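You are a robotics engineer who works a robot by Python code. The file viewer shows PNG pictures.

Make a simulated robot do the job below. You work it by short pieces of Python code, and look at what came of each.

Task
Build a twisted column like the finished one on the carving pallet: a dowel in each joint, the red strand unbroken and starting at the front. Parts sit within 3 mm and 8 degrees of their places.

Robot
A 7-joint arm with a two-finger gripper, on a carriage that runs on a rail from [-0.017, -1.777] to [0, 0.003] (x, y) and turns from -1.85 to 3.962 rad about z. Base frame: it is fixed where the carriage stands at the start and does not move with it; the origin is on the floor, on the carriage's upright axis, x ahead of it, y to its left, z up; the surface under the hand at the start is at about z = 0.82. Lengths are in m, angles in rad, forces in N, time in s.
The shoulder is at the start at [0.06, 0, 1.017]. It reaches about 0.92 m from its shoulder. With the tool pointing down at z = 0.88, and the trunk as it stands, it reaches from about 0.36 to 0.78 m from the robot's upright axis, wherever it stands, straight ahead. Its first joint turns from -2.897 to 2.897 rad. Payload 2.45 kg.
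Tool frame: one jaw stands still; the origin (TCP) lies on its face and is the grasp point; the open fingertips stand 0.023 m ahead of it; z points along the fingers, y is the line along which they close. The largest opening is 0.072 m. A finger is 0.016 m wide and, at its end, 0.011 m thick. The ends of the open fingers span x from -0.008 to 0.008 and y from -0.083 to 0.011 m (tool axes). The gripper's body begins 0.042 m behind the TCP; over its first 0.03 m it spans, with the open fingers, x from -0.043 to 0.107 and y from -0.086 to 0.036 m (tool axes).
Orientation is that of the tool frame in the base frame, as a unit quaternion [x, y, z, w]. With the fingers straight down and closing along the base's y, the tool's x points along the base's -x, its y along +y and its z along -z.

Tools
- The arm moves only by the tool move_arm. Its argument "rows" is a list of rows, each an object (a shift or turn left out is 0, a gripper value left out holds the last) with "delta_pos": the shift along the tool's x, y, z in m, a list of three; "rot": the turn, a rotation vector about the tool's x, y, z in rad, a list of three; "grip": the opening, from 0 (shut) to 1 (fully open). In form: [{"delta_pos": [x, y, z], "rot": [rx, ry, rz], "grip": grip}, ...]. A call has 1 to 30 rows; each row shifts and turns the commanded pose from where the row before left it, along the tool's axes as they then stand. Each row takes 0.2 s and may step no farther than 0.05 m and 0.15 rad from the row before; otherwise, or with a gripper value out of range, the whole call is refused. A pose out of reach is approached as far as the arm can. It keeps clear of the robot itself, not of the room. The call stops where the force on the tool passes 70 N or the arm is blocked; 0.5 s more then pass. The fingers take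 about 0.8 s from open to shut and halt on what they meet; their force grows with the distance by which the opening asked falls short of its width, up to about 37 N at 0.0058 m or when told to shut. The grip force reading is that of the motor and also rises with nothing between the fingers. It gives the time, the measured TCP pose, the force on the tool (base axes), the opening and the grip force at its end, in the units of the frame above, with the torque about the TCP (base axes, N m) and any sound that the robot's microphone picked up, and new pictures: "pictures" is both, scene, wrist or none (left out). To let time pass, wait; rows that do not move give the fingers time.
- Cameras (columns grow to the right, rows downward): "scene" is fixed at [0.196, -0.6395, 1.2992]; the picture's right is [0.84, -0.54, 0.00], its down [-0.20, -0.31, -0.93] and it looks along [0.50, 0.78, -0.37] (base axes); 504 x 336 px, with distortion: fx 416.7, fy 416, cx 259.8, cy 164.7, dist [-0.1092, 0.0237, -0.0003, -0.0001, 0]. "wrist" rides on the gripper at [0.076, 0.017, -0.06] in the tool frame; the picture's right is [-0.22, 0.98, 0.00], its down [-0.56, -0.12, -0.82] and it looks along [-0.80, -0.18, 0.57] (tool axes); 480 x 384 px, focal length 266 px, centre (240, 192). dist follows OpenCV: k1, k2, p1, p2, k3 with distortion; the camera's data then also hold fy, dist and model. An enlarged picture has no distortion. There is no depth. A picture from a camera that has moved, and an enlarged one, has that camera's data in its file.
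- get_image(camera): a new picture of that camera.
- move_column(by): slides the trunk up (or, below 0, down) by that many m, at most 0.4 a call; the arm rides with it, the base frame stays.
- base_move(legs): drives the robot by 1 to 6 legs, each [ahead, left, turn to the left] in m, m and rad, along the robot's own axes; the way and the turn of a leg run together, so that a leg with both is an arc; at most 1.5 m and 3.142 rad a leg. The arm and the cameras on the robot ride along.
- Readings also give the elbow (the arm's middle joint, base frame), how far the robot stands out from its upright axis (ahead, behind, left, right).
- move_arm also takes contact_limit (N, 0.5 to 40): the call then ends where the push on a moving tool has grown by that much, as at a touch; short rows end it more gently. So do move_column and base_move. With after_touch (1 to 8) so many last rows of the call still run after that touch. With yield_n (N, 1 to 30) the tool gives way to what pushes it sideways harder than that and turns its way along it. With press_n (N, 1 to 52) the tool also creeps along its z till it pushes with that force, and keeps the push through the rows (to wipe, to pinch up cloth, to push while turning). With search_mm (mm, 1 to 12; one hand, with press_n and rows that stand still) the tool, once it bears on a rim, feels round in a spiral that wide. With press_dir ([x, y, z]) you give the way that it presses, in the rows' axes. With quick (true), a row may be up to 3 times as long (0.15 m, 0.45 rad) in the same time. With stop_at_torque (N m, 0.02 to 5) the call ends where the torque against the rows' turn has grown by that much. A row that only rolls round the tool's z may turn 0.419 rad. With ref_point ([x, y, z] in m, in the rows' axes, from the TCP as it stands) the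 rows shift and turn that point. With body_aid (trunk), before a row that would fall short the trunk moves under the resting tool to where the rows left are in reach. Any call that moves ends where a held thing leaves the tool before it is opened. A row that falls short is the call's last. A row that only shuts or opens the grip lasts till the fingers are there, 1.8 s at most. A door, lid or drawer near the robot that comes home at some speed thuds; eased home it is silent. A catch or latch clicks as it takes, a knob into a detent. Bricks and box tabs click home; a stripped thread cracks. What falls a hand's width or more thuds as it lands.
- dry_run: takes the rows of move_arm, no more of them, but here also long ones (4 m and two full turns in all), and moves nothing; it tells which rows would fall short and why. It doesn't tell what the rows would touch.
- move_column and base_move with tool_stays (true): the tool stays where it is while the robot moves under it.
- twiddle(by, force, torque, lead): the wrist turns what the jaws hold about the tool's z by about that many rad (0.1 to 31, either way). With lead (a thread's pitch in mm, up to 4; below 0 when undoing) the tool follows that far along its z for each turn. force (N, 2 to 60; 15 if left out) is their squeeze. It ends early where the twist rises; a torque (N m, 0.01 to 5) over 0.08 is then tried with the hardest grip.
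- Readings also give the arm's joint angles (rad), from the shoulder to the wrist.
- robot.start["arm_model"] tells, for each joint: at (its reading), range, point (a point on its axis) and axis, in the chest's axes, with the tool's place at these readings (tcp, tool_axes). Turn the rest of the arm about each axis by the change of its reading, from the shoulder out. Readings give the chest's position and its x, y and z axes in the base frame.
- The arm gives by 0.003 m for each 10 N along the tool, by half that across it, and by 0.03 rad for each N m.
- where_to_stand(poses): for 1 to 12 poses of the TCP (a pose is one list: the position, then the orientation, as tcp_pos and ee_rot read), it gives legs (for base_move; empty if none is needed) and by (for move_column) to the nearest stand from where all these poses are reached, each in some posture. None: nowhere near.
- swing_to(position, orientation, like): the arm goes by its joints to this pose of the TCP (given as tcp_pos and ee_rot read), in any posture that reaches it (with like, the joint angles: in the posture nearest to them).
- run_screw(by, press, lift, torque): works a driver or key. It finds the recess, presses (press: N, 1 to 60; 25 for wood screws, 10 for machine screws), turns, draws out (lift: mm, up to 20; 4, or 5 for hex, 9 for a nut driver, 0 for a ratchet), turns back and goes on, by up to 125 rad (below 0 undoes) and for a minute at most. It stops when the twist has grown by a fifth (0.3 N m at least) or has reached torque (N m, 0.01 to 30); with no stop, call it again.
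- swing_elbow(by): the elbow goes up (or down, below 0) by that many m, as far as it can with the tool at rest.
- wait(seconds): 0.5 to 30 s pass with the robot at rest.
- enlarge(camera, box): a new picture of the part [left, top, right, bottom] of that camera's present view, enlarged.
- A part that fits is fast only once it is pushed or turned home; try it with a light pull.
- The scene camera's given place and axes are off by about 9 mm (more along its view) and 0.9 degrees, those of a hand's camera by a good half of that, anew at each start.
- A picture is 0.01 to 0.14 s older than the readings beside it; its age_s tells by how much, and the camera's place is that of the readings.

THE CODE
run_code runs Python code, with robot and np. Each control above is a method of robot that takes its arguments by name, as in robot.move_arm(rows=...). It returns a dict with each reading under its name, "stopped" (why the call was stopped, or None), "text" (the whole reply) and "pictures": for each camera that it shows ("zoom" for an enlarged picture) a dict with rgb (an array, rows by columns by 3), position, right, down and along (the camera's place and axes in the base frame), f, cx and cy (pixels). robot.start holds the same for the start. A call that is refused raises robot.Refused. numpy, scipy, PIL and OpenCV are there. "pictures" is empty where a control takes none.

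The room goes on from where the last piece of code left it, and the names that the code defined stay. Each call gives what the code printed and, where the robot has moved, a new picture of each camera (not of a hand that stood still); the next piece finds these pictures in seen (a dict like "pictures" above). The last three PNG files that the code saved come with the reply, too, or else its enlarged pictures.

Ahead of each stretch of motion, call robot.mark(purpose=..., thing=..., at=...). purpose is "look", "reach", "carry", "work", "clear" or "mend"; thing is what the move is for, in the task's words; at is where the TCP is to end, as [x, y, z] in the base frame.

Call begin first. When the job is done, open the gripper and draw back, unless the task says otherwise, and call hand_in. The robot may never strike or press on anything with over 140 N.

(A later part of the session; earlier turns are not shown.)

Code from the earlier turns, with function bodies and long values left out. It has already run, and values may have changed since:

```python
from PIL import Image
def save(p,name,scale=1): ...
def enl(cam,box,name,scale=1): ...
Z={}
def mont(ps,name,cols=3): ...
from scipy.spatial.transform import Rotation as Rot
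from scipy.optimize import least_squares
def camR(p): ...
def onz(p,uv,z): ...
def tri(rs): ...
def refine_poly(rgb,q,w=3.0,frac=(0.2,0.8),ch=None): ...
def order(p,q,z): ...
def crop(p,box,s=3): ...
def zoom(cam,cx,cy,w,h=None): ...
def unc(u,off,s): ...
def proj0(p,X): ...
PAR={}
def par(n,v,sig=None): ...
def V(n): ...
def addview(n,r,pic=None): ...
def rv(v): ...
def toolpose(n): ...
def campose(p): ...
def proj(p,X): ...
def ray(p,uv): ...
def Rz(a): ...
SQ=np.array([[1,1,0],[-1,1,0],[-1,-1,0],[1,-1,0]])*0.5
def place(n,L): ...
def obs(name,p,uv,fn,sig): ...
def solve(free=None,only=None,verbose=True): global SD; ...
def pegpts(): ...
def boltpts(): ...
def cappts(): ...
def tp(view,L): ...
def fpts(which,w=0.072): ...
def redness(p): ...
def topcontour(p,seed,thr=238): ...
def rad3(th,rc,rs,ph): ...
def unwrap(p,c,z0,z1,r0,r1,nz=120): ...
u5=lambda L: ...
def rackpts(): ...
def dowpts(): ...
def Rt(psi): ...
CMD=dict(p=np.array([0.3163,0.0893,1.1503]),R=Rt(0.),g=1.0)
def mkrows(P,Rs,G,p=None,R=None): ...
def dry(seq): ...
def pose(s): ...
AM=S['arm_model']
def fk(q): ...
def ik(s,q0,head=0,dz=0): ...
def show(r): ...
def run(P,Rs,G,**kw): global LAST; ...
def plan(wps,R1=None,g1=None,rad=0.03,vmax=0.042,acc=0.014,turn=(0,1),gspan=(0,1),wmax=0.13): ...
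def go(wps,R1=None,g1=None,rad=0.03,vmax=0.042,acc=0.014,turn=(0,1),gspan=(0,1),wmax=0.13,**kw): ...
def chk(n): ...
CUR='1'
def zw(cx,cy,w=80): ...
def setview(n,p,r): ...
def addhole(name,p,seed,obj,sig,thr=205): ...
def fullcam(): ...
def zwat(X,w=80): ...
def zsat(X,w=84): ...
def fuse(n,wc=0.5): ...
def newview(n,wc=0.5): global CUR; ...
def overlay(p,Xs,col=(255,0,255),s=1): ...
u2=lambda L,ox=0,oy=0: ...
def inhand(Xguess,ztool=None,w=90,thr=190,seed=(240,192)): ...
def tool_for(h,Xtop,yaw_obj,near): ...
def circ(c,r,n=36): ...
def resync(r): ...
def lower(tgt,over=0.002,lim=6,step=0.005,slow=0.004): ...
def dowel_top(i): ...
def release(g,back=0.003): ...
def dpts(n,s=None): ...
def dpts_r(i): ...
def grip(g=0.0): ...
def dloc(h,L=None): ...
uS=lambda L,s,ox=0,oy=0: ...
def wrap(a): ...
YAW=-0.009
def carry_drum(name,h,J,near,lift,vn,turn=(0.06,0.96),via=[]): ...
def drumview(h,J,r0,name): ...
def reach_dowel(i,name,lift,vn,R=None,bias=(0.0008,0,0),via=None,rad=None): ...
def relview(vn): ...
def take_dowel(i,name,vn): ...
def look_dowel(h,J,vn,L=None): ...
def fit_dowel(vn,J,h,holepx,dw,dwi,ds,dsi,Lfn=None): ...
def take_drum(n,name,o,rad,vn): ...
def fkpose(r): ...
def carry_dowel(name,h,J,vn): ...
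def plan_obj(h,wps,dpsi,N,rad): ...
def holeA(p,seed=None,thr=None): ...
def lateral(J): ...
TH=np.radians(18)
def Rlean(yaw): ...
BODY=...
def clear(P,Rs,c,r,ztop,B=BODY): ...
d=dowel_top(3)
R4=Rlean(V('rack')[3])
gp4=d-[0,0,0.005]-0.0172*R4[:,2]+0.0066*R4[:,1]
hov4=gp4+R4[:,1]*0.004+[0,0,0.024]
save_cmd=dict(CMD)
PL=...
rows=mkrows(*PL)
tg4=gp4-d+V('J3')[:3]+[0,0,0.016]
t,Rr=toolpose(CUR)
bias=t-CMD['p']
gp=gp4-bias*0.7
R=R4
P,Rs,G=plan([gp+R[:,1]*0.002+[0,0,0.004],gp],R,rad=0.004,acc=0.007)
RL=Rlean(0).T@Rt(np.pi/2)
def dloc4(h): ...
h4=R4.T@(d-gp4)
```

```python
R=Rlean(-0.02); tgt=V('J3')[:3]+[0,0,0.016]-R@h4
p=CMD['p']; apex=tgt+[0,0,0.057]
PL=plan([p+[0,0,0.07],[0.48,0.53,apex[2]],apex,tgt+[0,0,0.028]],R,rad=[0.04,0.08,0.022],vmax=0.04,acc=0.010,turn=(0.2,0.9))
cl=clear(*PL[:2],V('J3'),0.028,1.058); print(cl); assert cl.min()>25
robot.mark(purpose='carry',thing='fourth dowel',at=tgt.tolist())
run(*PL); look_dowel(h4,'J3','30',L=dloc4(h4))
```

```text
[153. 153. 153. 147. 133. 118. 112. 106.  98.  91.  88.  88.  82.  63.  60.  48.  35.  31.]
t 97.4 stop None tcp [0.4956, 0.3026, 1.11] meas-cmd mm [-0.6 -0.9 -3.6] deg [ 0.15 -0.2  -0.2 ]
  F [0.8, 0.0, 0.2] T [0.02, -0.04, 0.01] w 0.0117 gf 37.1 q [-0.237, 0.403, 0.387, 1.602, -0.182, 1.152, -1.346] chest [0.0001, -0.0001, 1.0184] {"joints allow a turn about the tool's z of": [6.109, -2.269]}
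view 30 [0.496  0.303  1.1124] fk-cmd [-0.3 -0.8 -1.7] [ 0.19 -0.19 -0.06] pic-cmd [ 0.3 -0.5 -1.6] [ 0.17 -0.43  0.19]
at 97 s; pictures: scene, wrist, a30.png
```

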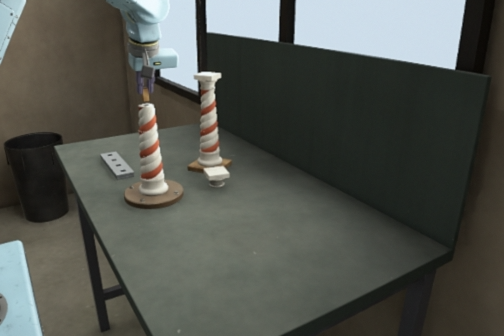

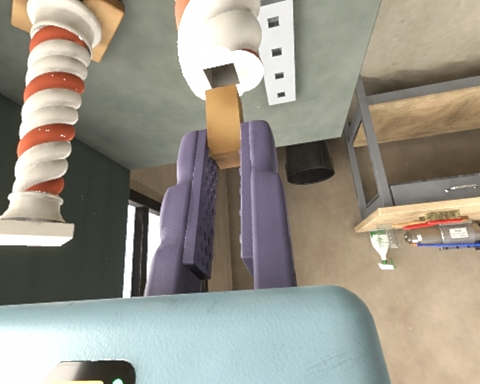

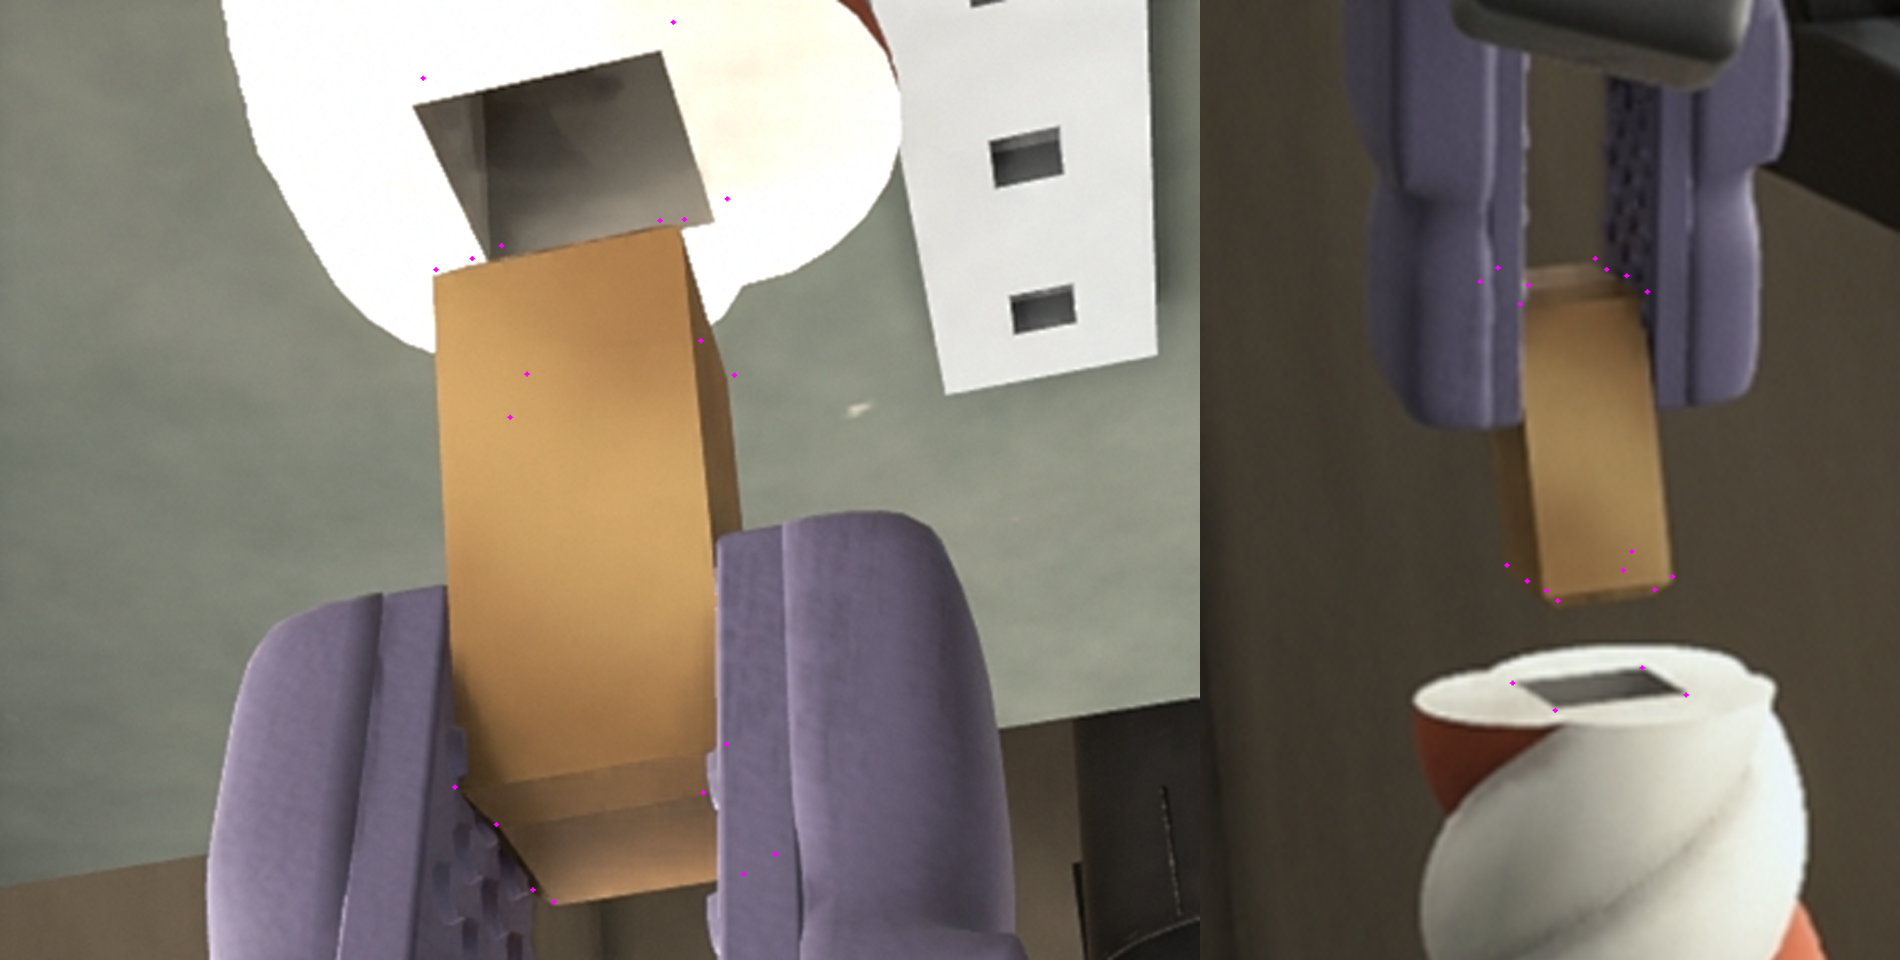

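```python
vn='30';J='J3'
par('h30',h4,[0.0008,0.0004,0.0008]); PAR[J][2]=np.array([0.0006,0.0006,0.0004,0.02]); PAR['v_30'][2][2]=0.001
par('tilt',0.0,0.02)
def d4(): return dloc(np.zeros(3))@RL.T@rv([0,V('tilt')[0],0]).T+V('h30')
obs('wh30',Z['w30'],uS([(715,221),(661,50),(412,105)],2.5),lambda:place('J3',SQ*V('hs'))[1:],0.7)
obs('wd30',Z['w30'],uS([(681,226),(433,277),(497,826),(553,905),(729,381)],2.5),lambda:tp('30',d4()[[8,11,3,2,9]]),0.7)
obs('sd30',Z['s30'],uS([(1544,594),(1673,580),(1505,568)],4,550,-200),lambda:tp('30',d4()[[8,11,9]]),0.7)
obs('wr30',Z['w30'],uS([(945,395),(1158,354)],2.5),lambda:rackpts()[:2],1.0)
solve(['v_30','J3','h30','tilt'],['wh30','wd30','sd30','sJ3','wr30'])
tip=tp('30',d4()[12:16]).mean(0); err=V('J3')[:3]-tip; print('err mm',err*1000,np.degrees(V('J3')[3]))
```

```text
v_30 [-0.0007 -0.0011 -0.0002 -0.0008  0.0003  0.0002] +- [0.0002 0.0005 0.0002 0.0008 0.0009 0.0008]
J3 [ 0.5028  0.3088  1.0584 -0.0105] +- [0.0002 0.0005 0.0002 0.0065]
h30 [-0.0021 -0.0065  0.0128] +- [0.0002 0.0001 0.0003]
tilt [0.0004] +- [0.0053]
{'wh30': 0.4, 'wd30': 0.8, 'sd30': 0.5, 'sJ3': 0.6, 'wr30': 0.6}
err mm [  0.7712   1.1006 -10.366 ] -0.599599530015137
at 97 s; pictures: none, as the robot has not moved
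```

```python
tgt=CMD['p']+err*[0.85,0.85,1]-[0,0,0.0155]
robot.mark(purpose='carry',thing='fourth dowel',at=tgt.tolist())
r=lower(tgt,lim=4,over=0.0015)
newview('31',0.3); print('stands out mm',(tp('31',V('h30'))[0][2]-V('J3')[2])*1000)
mont([crop(zsat(V('J3')[:3]),(100,0,400,332),2),zw(228,135,150)],'a31.png',2)
```

```text
t 99.3 stop None tcp [0.4963, 0.3044, 1.0838] meas-cmd mm [-0.6 -0.  -2.4] deg [ 0.15 -0.2  -0.2 ]
  F [0.1, 0.3, 1.4] T [0.0, 0.01, -0.03] w 0.0117 gf 36.6 q [-0.241, 0.429, 0.387, 1.649, -0.159, 1.066, -1.326] chest [0.0002, -0.0002, 1.0185] {"joints allow a turn about the tool's z of": [6.109, -2.269]}
  fk [0.4959 0.3051 1.085 ] fk-cmd [-0.9  0.6 -1.2] [ 0.19 -0.17 -0.01]
  above goal mm -2.7
view 31 [0.4962 0.3049 1.0853] fk-cmd [-0.9  0.6 -1.2] [ 0.19 -0.17 -0.01] pic-cmd [ 1.1 -0.2 -0. ] [ 0.25 -0.31  0.2 ]
stands out mm 15.520267603851057
at 99 s; pictures: scene, wrist, a31.png
```

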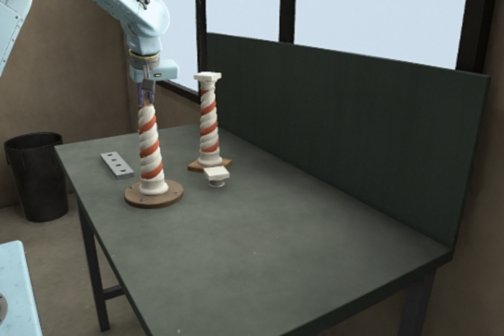

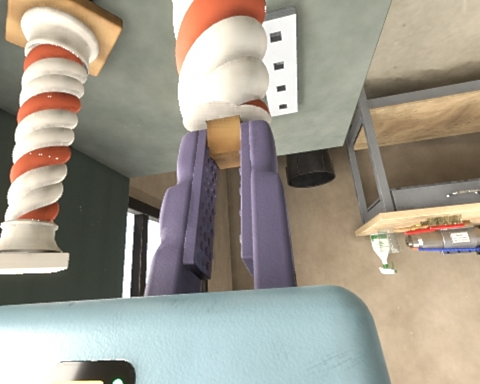

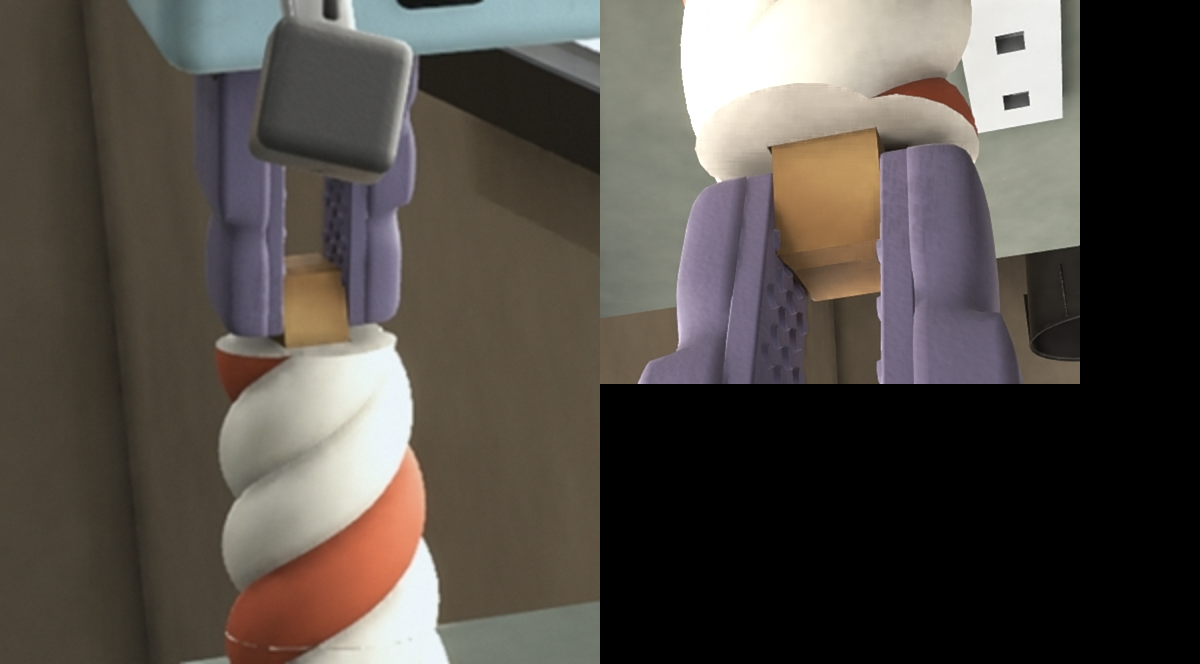

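```python
print(LAST['elbow'],[ (p+[0,0,1.017]).round(3).tolist() for p in fk(LAST['joint angles'])[2]])
Rc=Rlean(V('cap')[3]); c=V('cap')[:3]
gpc=c-[0,0,0.006]-0.012*Rc[:,2]+(V('capd')[0]/2+0.0005)*Rc[:,1]; hovc=gpc+Rc[:,1]*0.006+[0,0,0.04]; print(gpc,V('cap'),V('capd'))
save_cmd=dict(CMD); CMD['p']=CMD['p']+CMD['R'][:,1]*0.003+[0,0,0.001]
PL=plan([CMD['p']+[-0.001,0,0.05],[0.615,0.275,1.13],hovc+[0,0,0.07],hovc],Rc,g1=1.0,gspan=(0.3,1),rad=[0.025,0.06,0.04],vmax=0.036,acc=0.012,turn=(0.15,0.9))
rows=mkrows(*PL); CMD.update(save_cmd)
print(len(rows),robot.dry_run(rows=rows)['text'])
SM=np.array([0.718,0.412])
print('hand-col',clear(*PL[:2],V('J3'),0.028,1.075)); print('hand-sample',clear(*PL[:2],SM,0.04,1.10))
def armclear(P,Rs,q,cols):
    out=[]
    for p,R in zip(P,Rs):
        lo,hi=np.array(AM['range']).T; q0=q.copy()
        def f(q):
            t,Rf,_=fk(q); return np.r_[t+[0,0,1.017]-p,0.3*Rot.from_matrix(Rf@R.T).as_rotvec(),0.002*(q-q0)]
        q=least_squares(f,q0,bounds=(lo,hi)).x; pts=[x+[0,0,1.017] for x in fk(q)[2]]
        X=np.concatenate([np.linspace(pts[i],pts[i+1],15) for i in (3,4,5)])
        out.append([np.hypot(np.maximum(np.hypot(*(X[:,:2]-cc[:2]).T)-rr,0),np.maximum(X[:,2]-zt,0)).min() for cc,rr,zt in cols])
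    print('q end',q.round(2),'elbow',pts[3]); return (np.array(out).T*1000).round()
cols=[(V('J3'),0.022,1.075),(SM,0.04,1.10)]
print(armclear(*PL[:2],np.array(LAST['joint angles']),cols))
print(armclear([gpc],[Rc],np.array(LAST['joint angles']),cols), armclear([gpc],[Rc],np.array([-0.6,0.8,-0.2,1.5,0,0.9,-1.3]),cols))
s=zsat(c-[0,0,0.02]); mont([overlay(s,cappts(),s=2)],'a32.png',1)
```

```text
[0.2523, 0.059, 1.37] [[0.06, 0.0, 0.849], [0.06, 0.0, 1.017], [0.109, 0.012, 1.128], [0.252, 0.062, 1.371], [0.341, 0.125, 1.358], [0.494, 0.248, 1.257], [0.495, 0.27, 1.191]]
[0.6449 0.2884 0.8667] [ 0.6735  0.2865  0.8612 -0.195 ] [0.0558 0.012 ]
14 every row is in reach
hand-col [ 0. 13. 36. 35. 48. 66. 77. 63. 63. 67. 69. 69. 69. 69.]
hand-sample [128. 136. 140. 125. 113. 100.  83.  72.  70.  68.  67.  67.  67.  67.]
q end [-0.23  0.89  0.29  1.36 -0.17  0.85 -1.24] elbow [0.3875 0.0873 1.2436]
[[126. 144. 167. 170. 176. 175. 161. 141. 126. 118. 118. 118. 118. 116.]
 [247. 255. 259. 241. 225. 205. 182. 162. 148. 141. 139. 138. 138. 138.]]
q end [-0.24  0.96  0.27  1.35 -0.14  0.79 -1.26] elbow [0.4013 0.0927 1.2199]
q end [-0.38  0.94  0.01  1.35  0.17  0.83 -1.49] elbow [0.3858 0.1303 1.2246]
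[[115.]
 [137.]] [[104.]
 [137.]]
at 99 s; pictures: scene, wrist, a32.png
```

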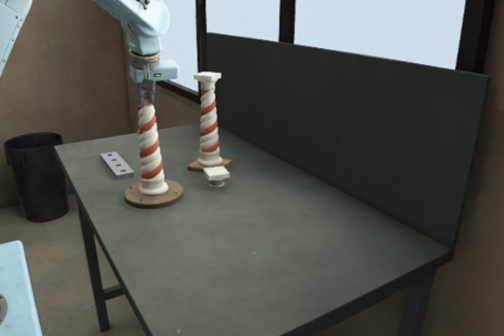

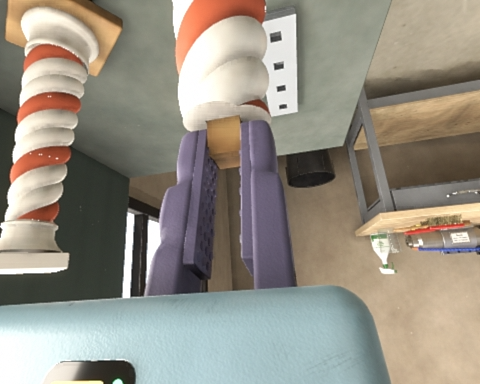

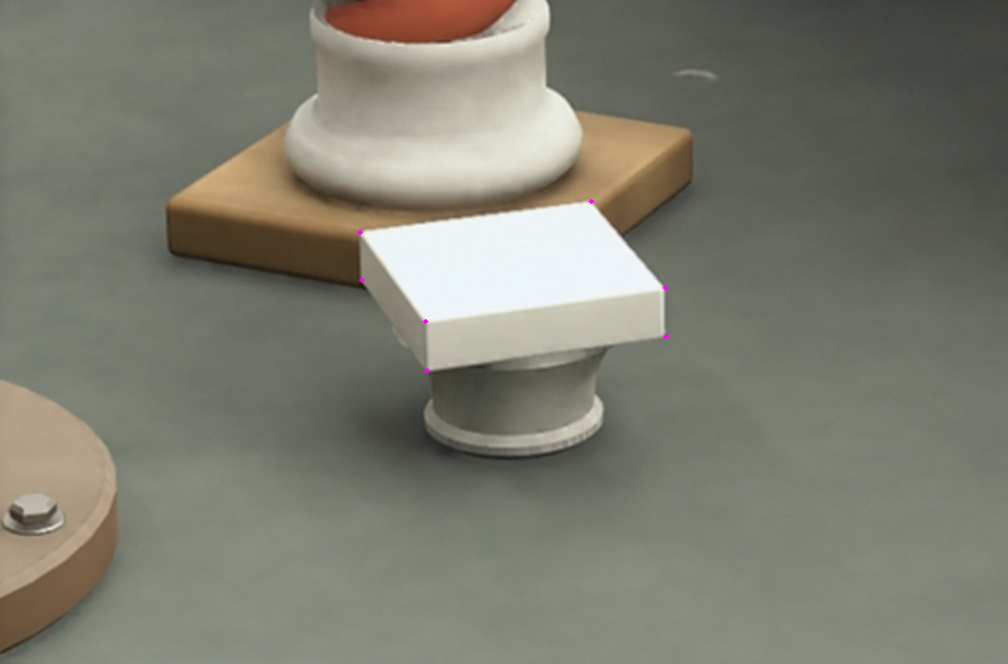

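```python
robot.mark(purpose='clear',thing='fourth dowel',at=(CMD['p']+CMD['R'][:,1]*0.003+[0,0,0.001]).tolist())
release(0.32)
robot.mark(purpose='reach',thing='capital',at=gpc.tolist())
r=run(*PL); print(r['elbow']); newview('32',0.3); relview('32')
def cap8(): s,h=V('capd'); return np.r_[SQ*s,SQ*s-[0,0,h]]
Z['w32']=zwat(c-[0,0,0.012],240); Z['s32']=zsat(c)
mont([overlay(Z['w32'],place('cap',cap8()),s=2),overlay(Z['s32'],np.r_[place('cap',cap8()),tp(CUR,fpts(['f+','m+','m-']))],s=2)],'a32.png',2)
Image.open('a32.png').crop((0,0,1900,768)).save('a32.png')
```

```text
t 100.3 stop None tcp [0.4924, 0.3034, 1.0858] meas-cmd mm [-1.5 -1.1 -1.4] deg [ 0.06 -0.13 -0.1 ]
  F [0.0, -0.7, 0.2] T [0.03, -0.03, -0.03] w 0.0229 gf 0.0 q [-0.241, 0.421, 0.387, 1.658, -0.157, 1.065, -1.325] chest [0.0003, -0.0001, 1.0184] {"joints allow a turn about the tool's z of": [6.109, -2.269]}
t 103.3 stop None tcp [0.6389, 0.2893, 0.9045] meas-cmd mm [-0.1 -0.2 -2.2] deg [-0.    0.1   0.17]
  F [0.1, -0.3, -0.8] T [0.02, 0.01, 0.01] w 0.0711 gf 0.0 q [-0.222, 0.895, 0.305, 1.363, -0.188, 0.852, -1.229] chest [0.0002, -0.0001, 1.0185] {"joints allow a turn about the tool's z of": [5.411, -2.269]}
[0.3891, 0.086, 1.2433]
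view 32 [0.6382 0.2899 0.9054] fk-cmd [-1.1  0.5 -1.8] [-0.05  0.16  0.1 ] pic-cmd [ 0.9 -1.8 -1.5] [-0.03 -0.07  0.29]
at 103 s; pictures: scene, wrist, a32.png
```

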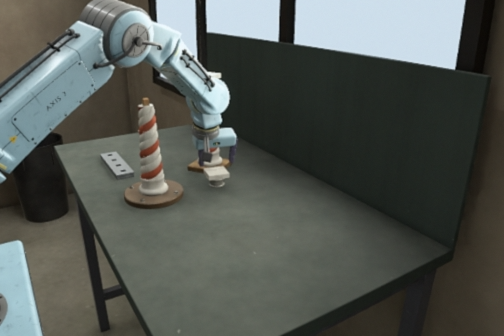

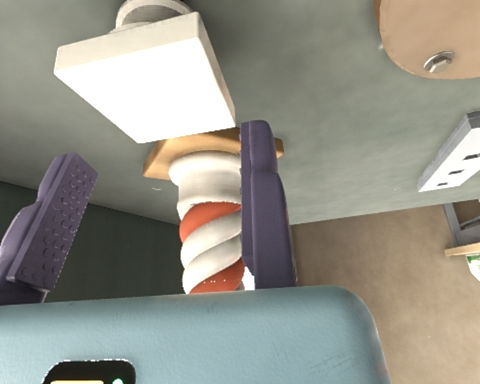

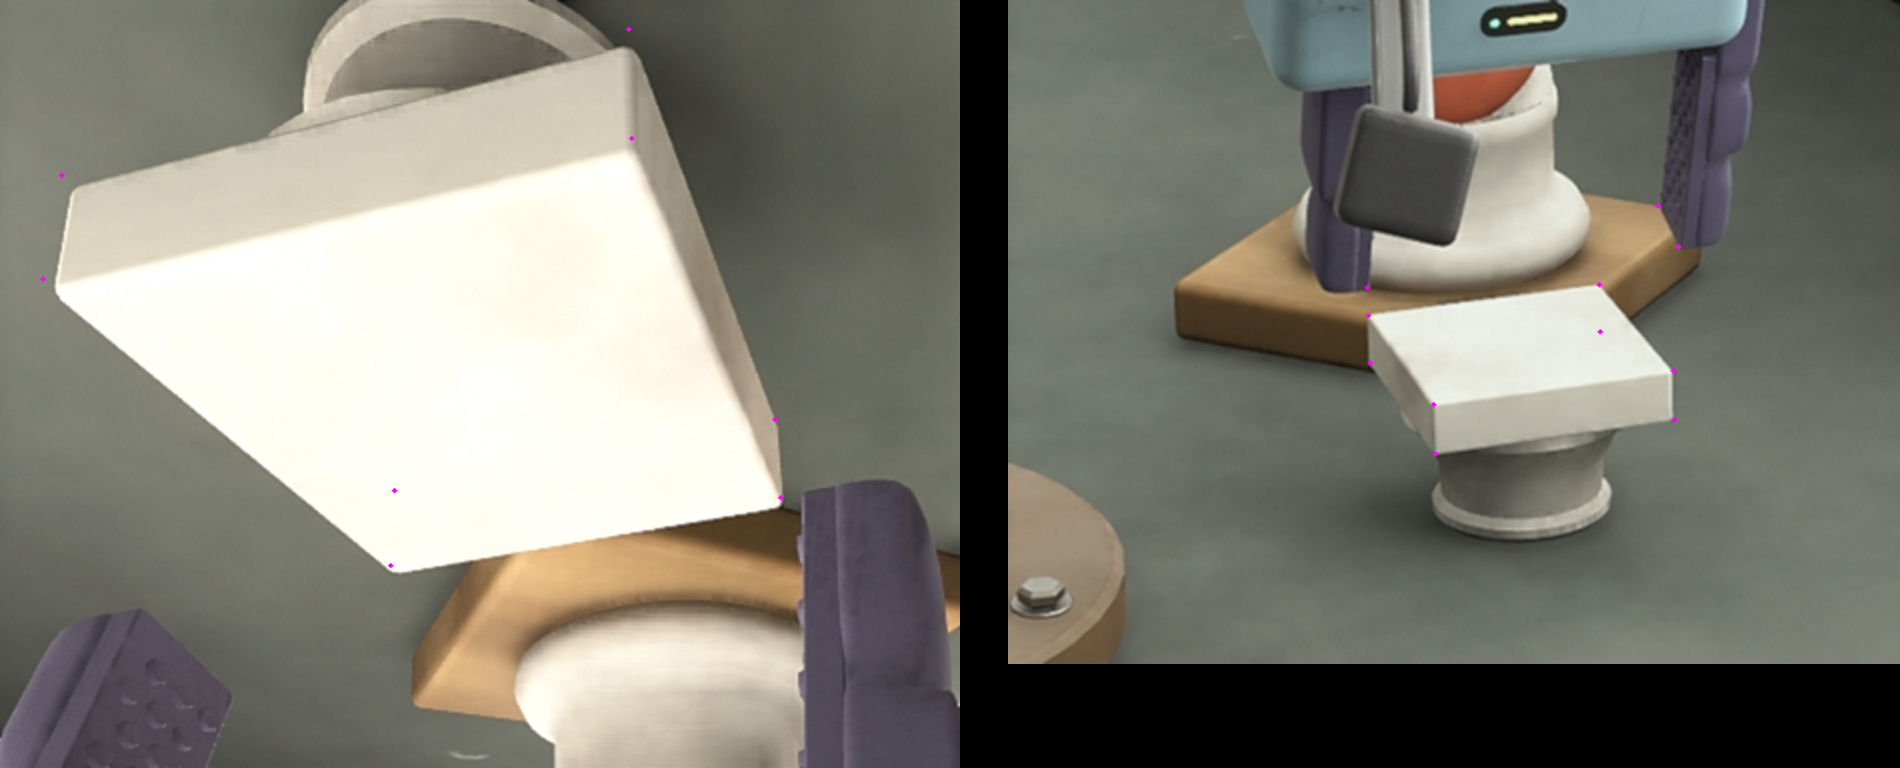

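```python
obs('wc32',Z['w32'],u2([(396,575),(783,507),(633,148),(53,294),(633,43),(70,188)]),lambda:place('cap',cap8())[[0,1,2,3,6,7]],1.0)
obs('sf32',Z['s32'],u2([(1371,289),(1682,247)],1008),lambda:tp('32',fpts(['f+','m+'])),0.7)
solve(['v_32'],['wc32','sf32'])
t,Rr=toolpose(CUR); bias=t-CMD['p']; print('bias',bias*1000); assert np.linalg.norm(bias)<0.0035
gp=gpc-bias*0.8; R=Rc
robot.mark(purpose='reach',thing='capital',at=gp.tolist())
P,Rs,G=plan([gp+R[:,1]*0.003+[0,0,0.006],gp],R,rad=0.005,acc=0.008)
run(P+[gp],Rs+[R],G+[0.0]); newview('33',0.3); relview('33')
Z['w33']=zwat(c-[0,0,0.012],280); Z['s33']=zsat(c)
mont([overlay(Z['w33'],place('cap',cap8()),s=2),overlay(Z['s33'],np.r_[place('cap',cap8()),tp(CUR,fpts(['f+']))],s=2)],'a33.png',2)
Image.open('a33.png').crop((0,0,1900,768)).save('a33.png')
```

```text
v_32 [-0.0001 -0.001  -0.0004 -0.0002  0.0007 -0.0008] +- [0.0002 0.0002 0.0002 0.001  0.001  0.001 ]
{'wc32': 1.2, 'sf32': 1.6}
bias [-0.8418 -0.5936 -1.7248]
t 105.6 stop None tcp [0.6467, 0.2892, 0.8676] meas-cmd mm [ 1.1  0.4 -0.4] deg [-0.    0.1   0.17]
  F [-0.3, 0.4, -0.6] T [0.02, 0.0, -0.01] w 0.0552 gf 36.0 q [-0.23, 0.963, 0.281, 1.339, -0.159, 0.803, -1.248] chest [0.0002, -0.0001, 1.0181] {"joints allow a turn about the tool's z of": [5.236, -2.269]}
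view 33 [0.6462 0.2881 0.8678] fk-cmd [ 1.  -1.1 -0.3] [-0.18  0.16  0.06] pic-cmd [ 2.5 -2.1  0.7] [-0.02  0.07  0.23]
at 106 s; pictures: scene, wrist, a33.png
```

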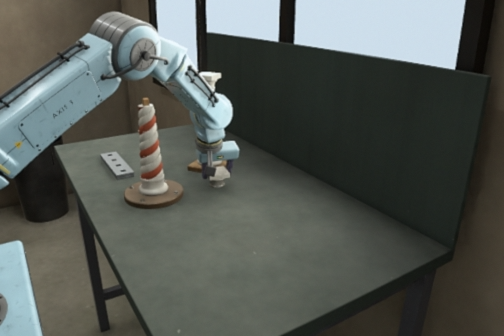

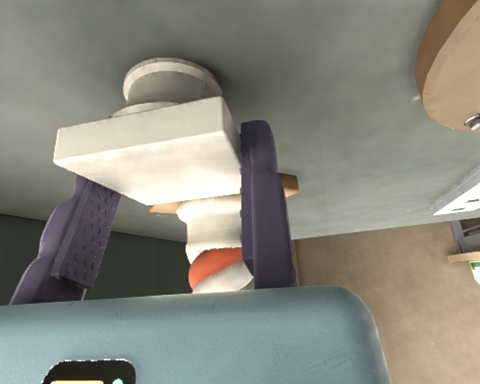

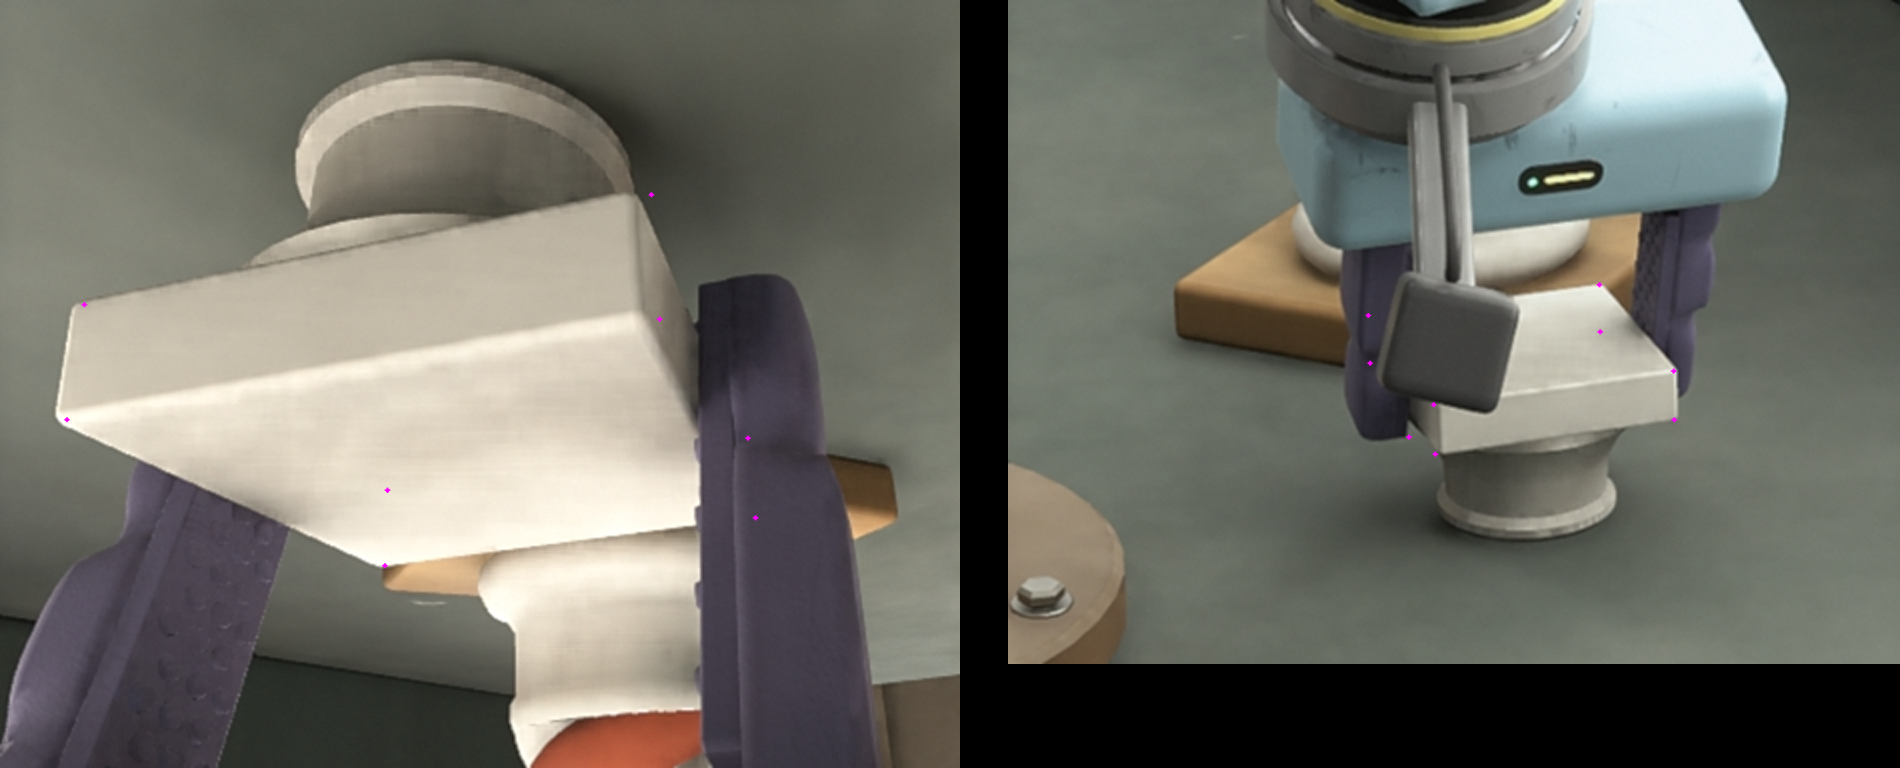

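```python
t,Rr=toolpose('33'); RLc=Rlean(0).T
par('hc',np.r_[Rr.T@(c-t),0,0,0],[0.001,0.001,0.0007,0.006,0.006,0.01])
def capL(L): h=V('hc'); return np.atleast_2d(L)@rv(h[3:]).T@RLc.T+h[:3]
obs('wc33',Z['w33'],u2([(380,567),(642,313),(53,422),(636,191),(73,304)]),lambda:tp('33',capL(cap8()[[0,2,3,6,7]])),1.0)
solve(['hc'],['wc33'])
HC=0.041; R=Rlean(YAW-V('hc')[5]); tgt=np.array([0.5027,0.3085,V('J3')[2]+HC])-R@V('hc')[:3]; print(tgt)
p=CMD['p']; apex=tgt+[0,0,0.058]
PL=plan([p+[0,0,0.08],[0.615,0.28,apex[2]],apex,tgt+[0,0,0.03]],R,rad=[0.04,0.07,0.025],vmax=0.036,acc=0.010,turn=(0.3,0.95))
CAPB=np.r_[BODY,capL(cap8()),capL(circ([0,0,-HC],0.021,12))]
cl=clear(*PL[:2],V('J3'),0.022,1.075,CAPB); print(cl); c2=clear(*PL[:2],SM,0.04,1.10,CAPB); print(c2)
dr=robot.dry_run(rows=mkrows(*PL))['text']; print(dr); assert cl[:-3].min()>25 and c2.min()>40 and 'every row' in dr
robot.mark(purpose='carry',thing='capital',at=tgt.tolist())
run(*PL); newview('34',0.3); relview('34')
X=np.r_[tp(CUR,capL(np.r_[cap8(),circ([0,0,-HC+0.001],0.0205,24)])),place('J3',SQ*0.013),place('J3',SQ*0.013+[0,0,0.0145])]
Z['w34']=zwat(V('J3')[:3]+[0,0,0.02],150); Z['s34']=zsat(V('J3')[:3]+[0,0,0.035])
mont([overlay(Z['w34'],X,s=2),crop(overlay(Z['s34'],X,s=4),(550,150,1490,1150),1)],'a34.png',2)
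```

```text
hc [-0.001  -0.0279  0.0072  0.004  -0.0036  0.0082] +- [0.0002 0.0002 0.0003 0.0044 0.0039 0.0042]
{'wc33': 0.6}
[0.4748 0.3058 1.1059]
[82. 82. 82. 81. 77. 73. 71. 84. 88. 81. 63. 43. 41. 30. 17. 13.]
[ 64.  64.  64.  64.  66.  68.  69.  71.  73.  86. 105. 127. 150. 163. 163. 161.]
every row is in reach
t 109.1 stop None tcp [0.4737, 0.3065, 1.1335] meas-cmd mm [-1.1  0.7 -2.4] deg [ 0.06 -0.16 -0.11]
  F [0.3, 0.0, -0.3] T [0.03, 0.07, -0.01] w 0.0552 gf 36.0 q [-0.248, 0.346, 0.396, 1.62, -0.187, 1.192, -1.332] chest [0.0002, -0.0001, 1.0181] {"joints allow a turn about the tool's z of": [6.109, -2.269]}
view 34 [0.4743 0.3054 1.1341] fk-cmd [-0.7 -0.5 -2.6] [-0.04 -0.19 -0.11] pic-cmd [ 0.3 -0.1 -0.9] [ 0.19 -0.38  0.05]
at 109 s; pictures: scene, wrist, a34.png
```

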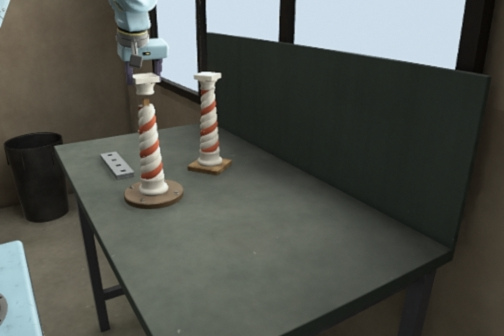

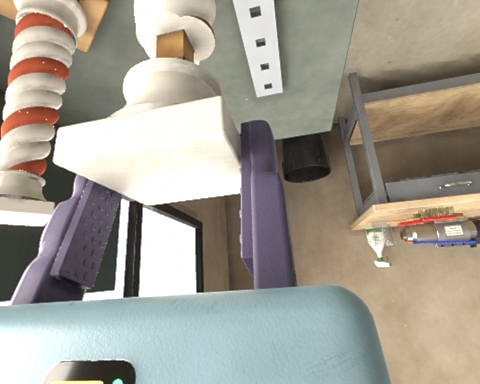

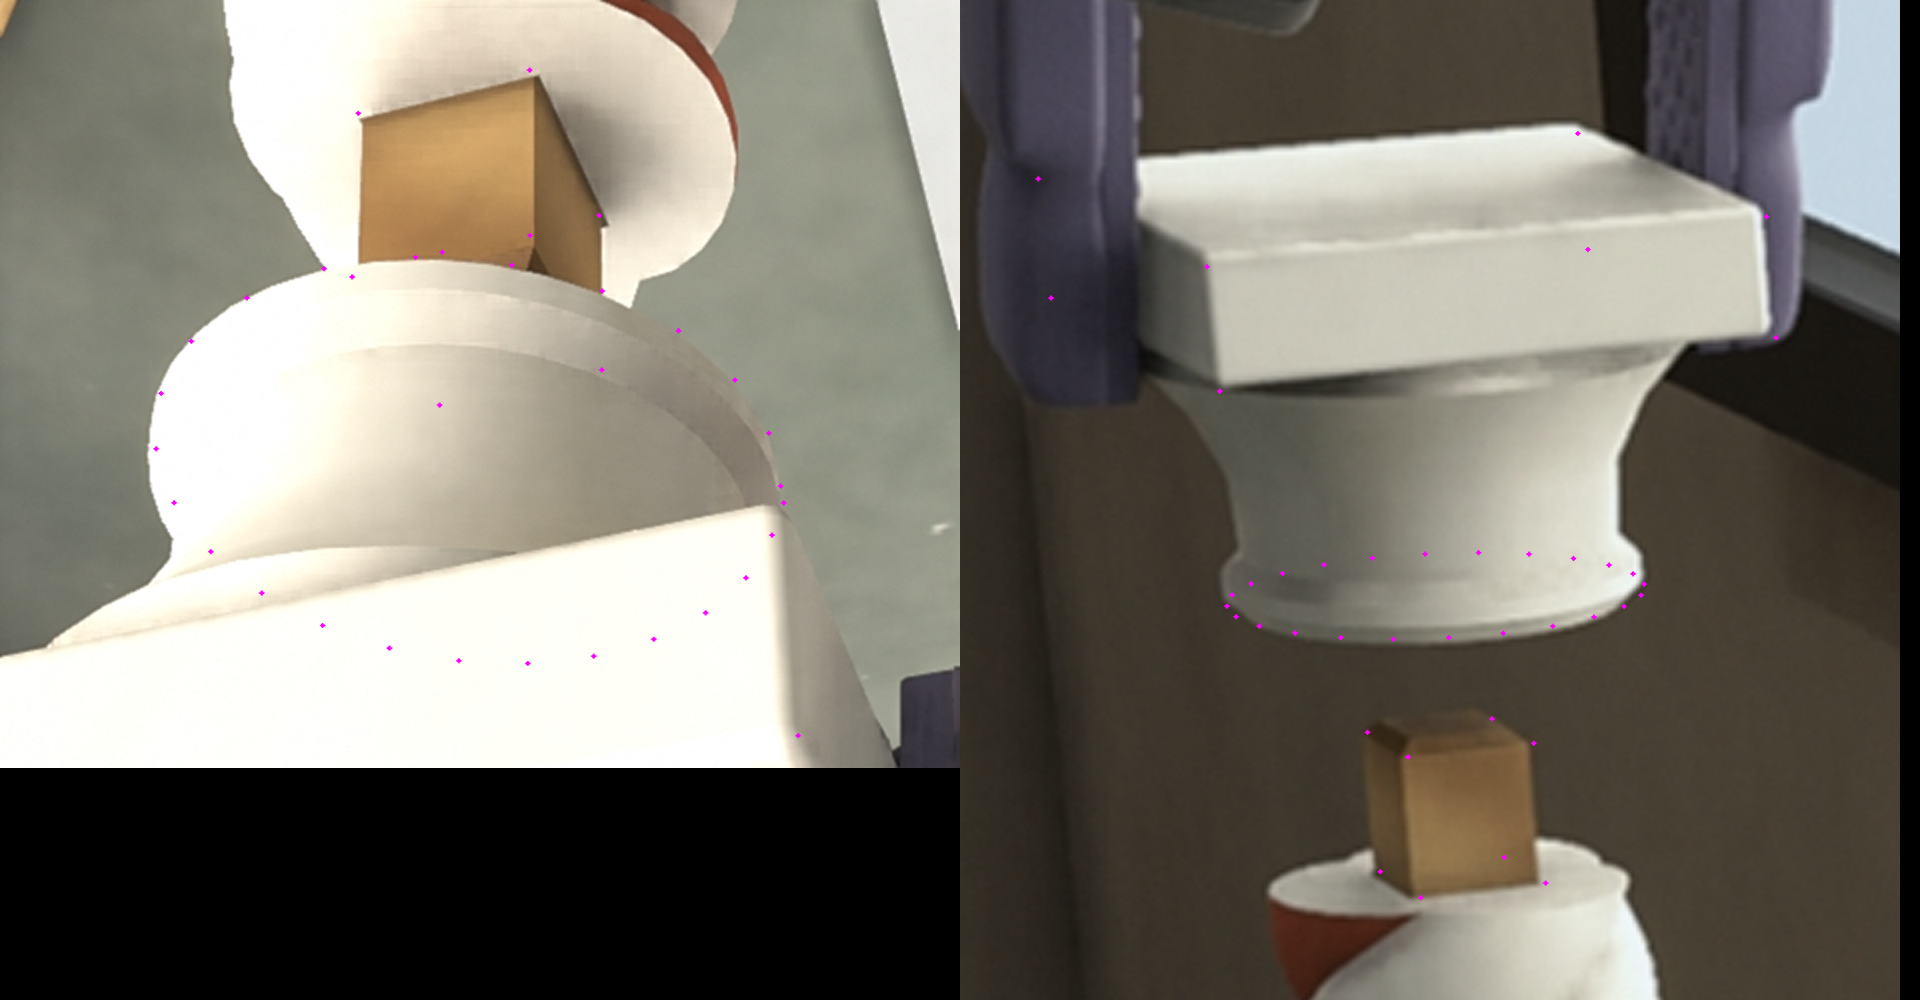

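```python
PAR['v_34'][2][2]=0.001
par('D3',V('J3'),[0.0006,0.0006,0.0002,0.02])
def d3(): return place('D3',np.r_[SQ*0.0133,SQ*0.013+[0,0,0.0145]])
obs('w34',Z['w34'],u2([(609,225),(539,74),(359,120),(533,245)]),lambda:d3()[[1,2,3,6]],0.8)
obs('s34',Z['s34'],uS([(1375,871),(1414,897),(1540,882),(1404,756),(1530,742),(1363,731)],4,960-550,-150),lambda:d3()[[1,2,3,6,7,5]],0.6)
obs('s34c',Z['s34'],uS([(1576,123),(1205,256),(1763,207),(1218,385),(1773,331)],4,960-550,-150),lambda:tp('34',capL(cap8()[[0,2,3,6,7]])),0.6)
solve(['v_34','D3'],['w34','s34','s34c'])
bot=tp('34',capL([0,0,-HC]))[0]; err=V('D3')[:3]-bot; print('err',err*1000,'axis',V('peg')[:2])
assert np.linalg.norm(err[:2])<0.003
toaxis=np.clip(V('peg')[:2]-V('D3')[:2],-0.0003,0.0003)
tgt=CMD['p']+err*[0.8,0.8,1]+np.r_[toaxis,0]
robot.mark(purpose='carry',thing='capital',at=tgt.tolist())
r=lower(tgt,lim=5,over=0.002)
mont([crop(zsat(V('J3')[:3]+[0,0,0.01]),(100,0,400,332),3),crop(zw(175,90,200),(0,0,480,384),2)],'a35.png',2)
```

```text
v_34 [-0.0005 -0.001   0.0009 -0.0001 -0.0002  0.    ] +- [0.0002 0.0005 0.0002 0.001  0.0009 0.001 ]
D3 [ 0.5025  0.3093  1.0584 -0.0114] +- [0.0002 0.0005 0.0001 0.0082]
{'w34': 1.7, 's34': 0.5, 's34c': 0.7}
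err [  0.4829   1.9642 -29.1265] axis [0.5028 0.3078]
t 111.7 stop stopped in row 9: the force on the tool changed by as much as was asked; the commanded pose now lies on the row's line, as far along as the tool got tcp [0.475, 0.3065, 1.1055] meas-cmd mm [-0.4 -0.5  0.7] deg [ 0.15 -0.22 -0.2 ]
  F [0.1, -0.6, -0.8] T [-0.02, 0.01, 0.0] w 0.0552 gf 36.0 q [-0.251, 0.37, 0.396, 1.672, -0.161, 1.1, -1.311] chest [0.0002, -0.0001, 1.0181] {"joints allow a turn about the tool's z of": [6.109, -2.269], 'stopped in row 9': "the force on the tool changed by as much as was asked; the commanded pose now lies on the row's line, as far along as the tool got"}
  fk [0.4748 0.3072 1.1061] fk-cmd [-0.6  0.2  1.4] [ 0.   -0.27 -0.12]
  above goal mm -0.6
at 112 s; pictures: scene, wrist, a35.png
```

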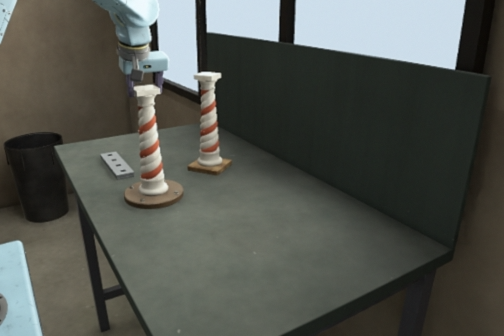

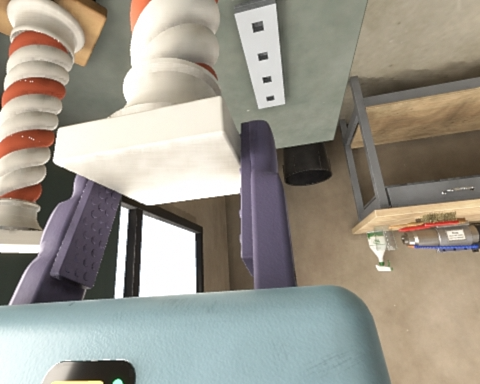

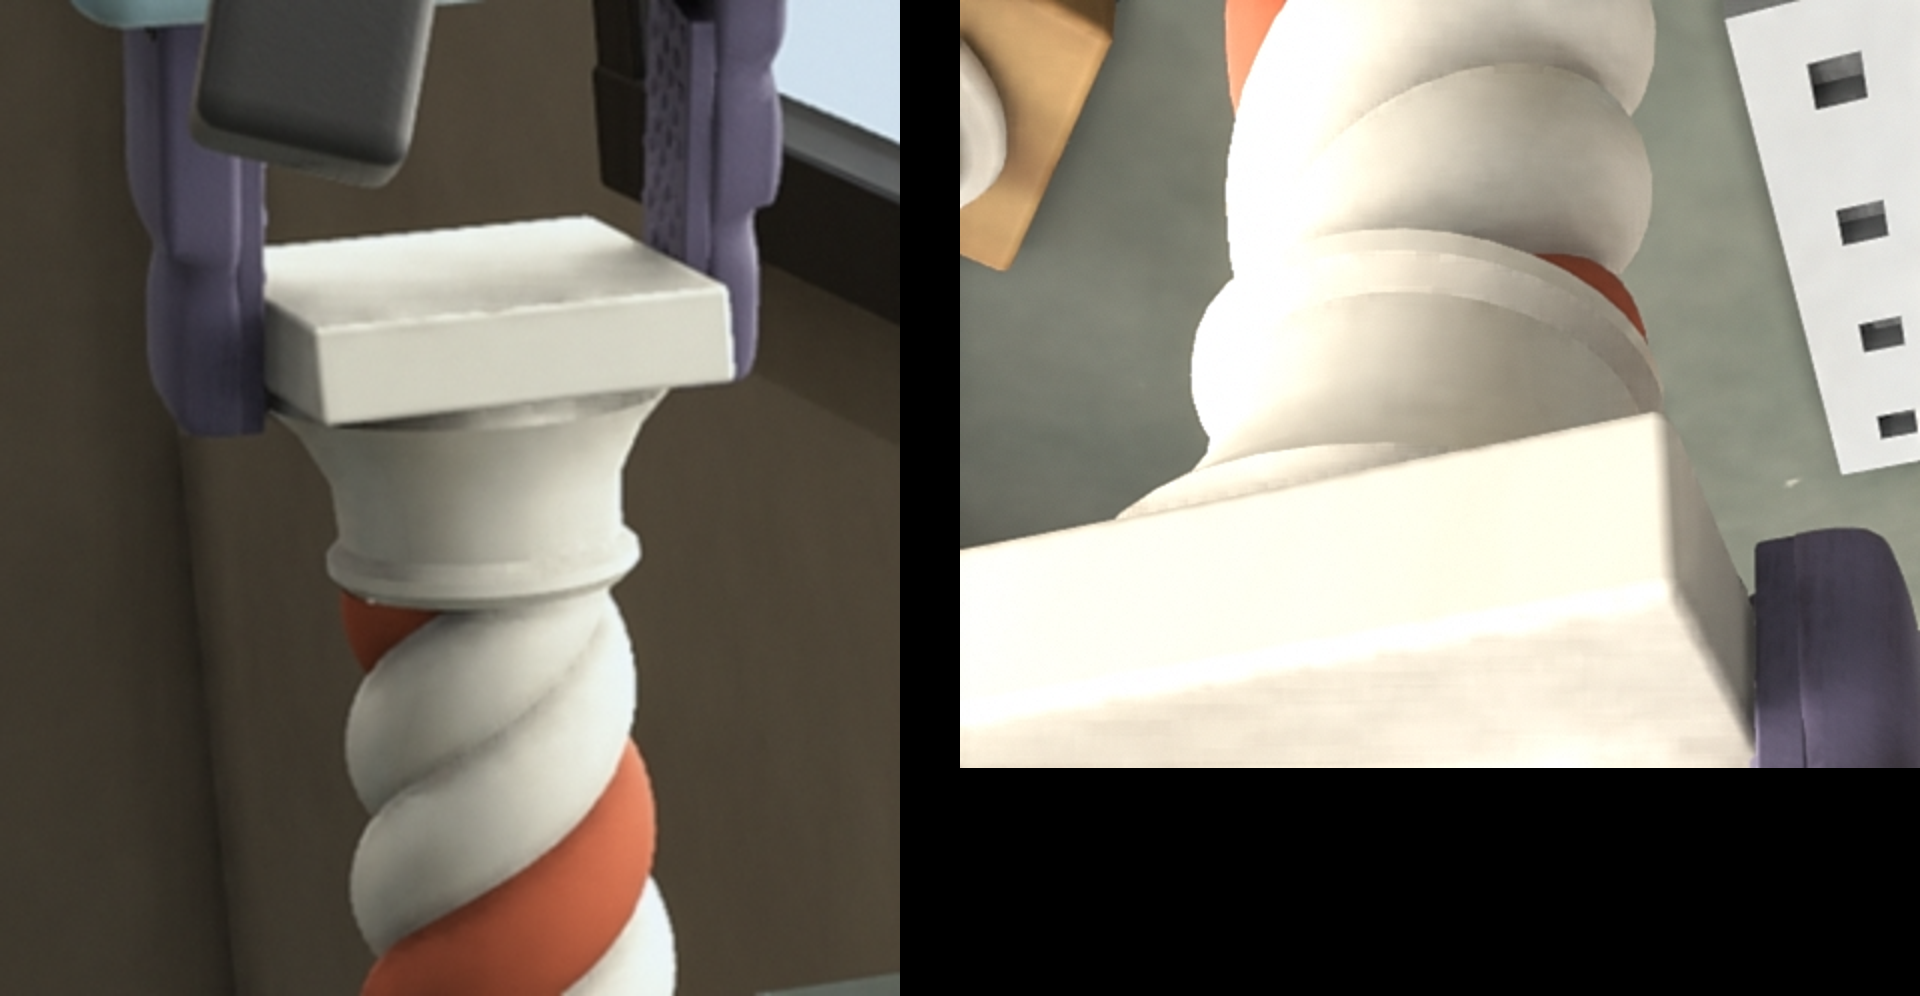

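```python
end=np.array([0.42,0.19,1.18])
robot.mark(purpose='clear',thing='capital',at=end.tolist())
release(1.0,0.004)
r=go([CMD['p']+[-0.002,0,0.065],end],rad=0.03,vmax=0.036,acc=0.012)
newview('35',0.3)
par('capF',np.r_[V('peg')[:2],V('J3')[2]+HC,-0.007])
ax=V('peg')[:2]
X=np.r_[place('capF',cap8()),circ(np.r_[ax,0.8783],0.028,24),circ(np.r_[ax,0.9383],0.0248,24),circ(np.r_[ax,0.9983],0.0215,24)]
sa=zsat(np.r_[ax,1.045]); sb=zsat(np.r_[ax,0.89])
mont([crop(overlay(sa,X,s=3),(350,0,1150,996),1),crop(overlay(sb,X,s=3),(350,0,1150,996),1)],'f1.png',2)
mont([crop(zoom('scene',175,137,222),(0,0,504,332),3)],'f2.png',1)
mont([overlay(zwat(np.r_[ax,1.0],300),X,s=2)],'f3.png',1)
```

```text
t 112.8 stop None tcp [0.4701, 0.3073, 1.1063] meas-cmd mm [-1.3  0.2 -0.8] deg [-0.02 -0.24 -0.12]
  F [0.1, -0.1, -0.1] T [-0.01, -0.02, -0.01] w 0.0719 gf 0.0 q [-0.251, 0.361, 0.398, 1.684, -0.155, 1.094, -1.307] chest [0.0003, -0.0001, 1.0181] {"joints allow a turn about the tool's z of": [6.109, -2.269]}
t 115.0 stop None tcp [0.4205, 0.1899, 1.1798] meas-cmd mm [ 0.5 -0.1 -0.2] deg [ 0.15 -0.22 -0.2 ]
  F [0.1, 0.3, -0.5] T [0.03, 0.02, -0.02] w 0.0719 gf 0.0 q [-0.026, 0.065, 0.351, 1.834, -0.082, 1.339, -1.662] chest [0.0002, -0.0001, 1.0181] {"joints allow a turn about the tool's z of": [4.712, -1.396]}
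view 35 [0.4202 0.19   1.1801] fk-cmd [ 0.3 -0.   0.2] [ 0.09 -0.24 -0.26] pic-cmd [1.2 0.6 0.4] [ 0.14 -0.43  0.04]
at 115 s; pictures: scene, wrist, f1.png, f2.png, f3.png
```

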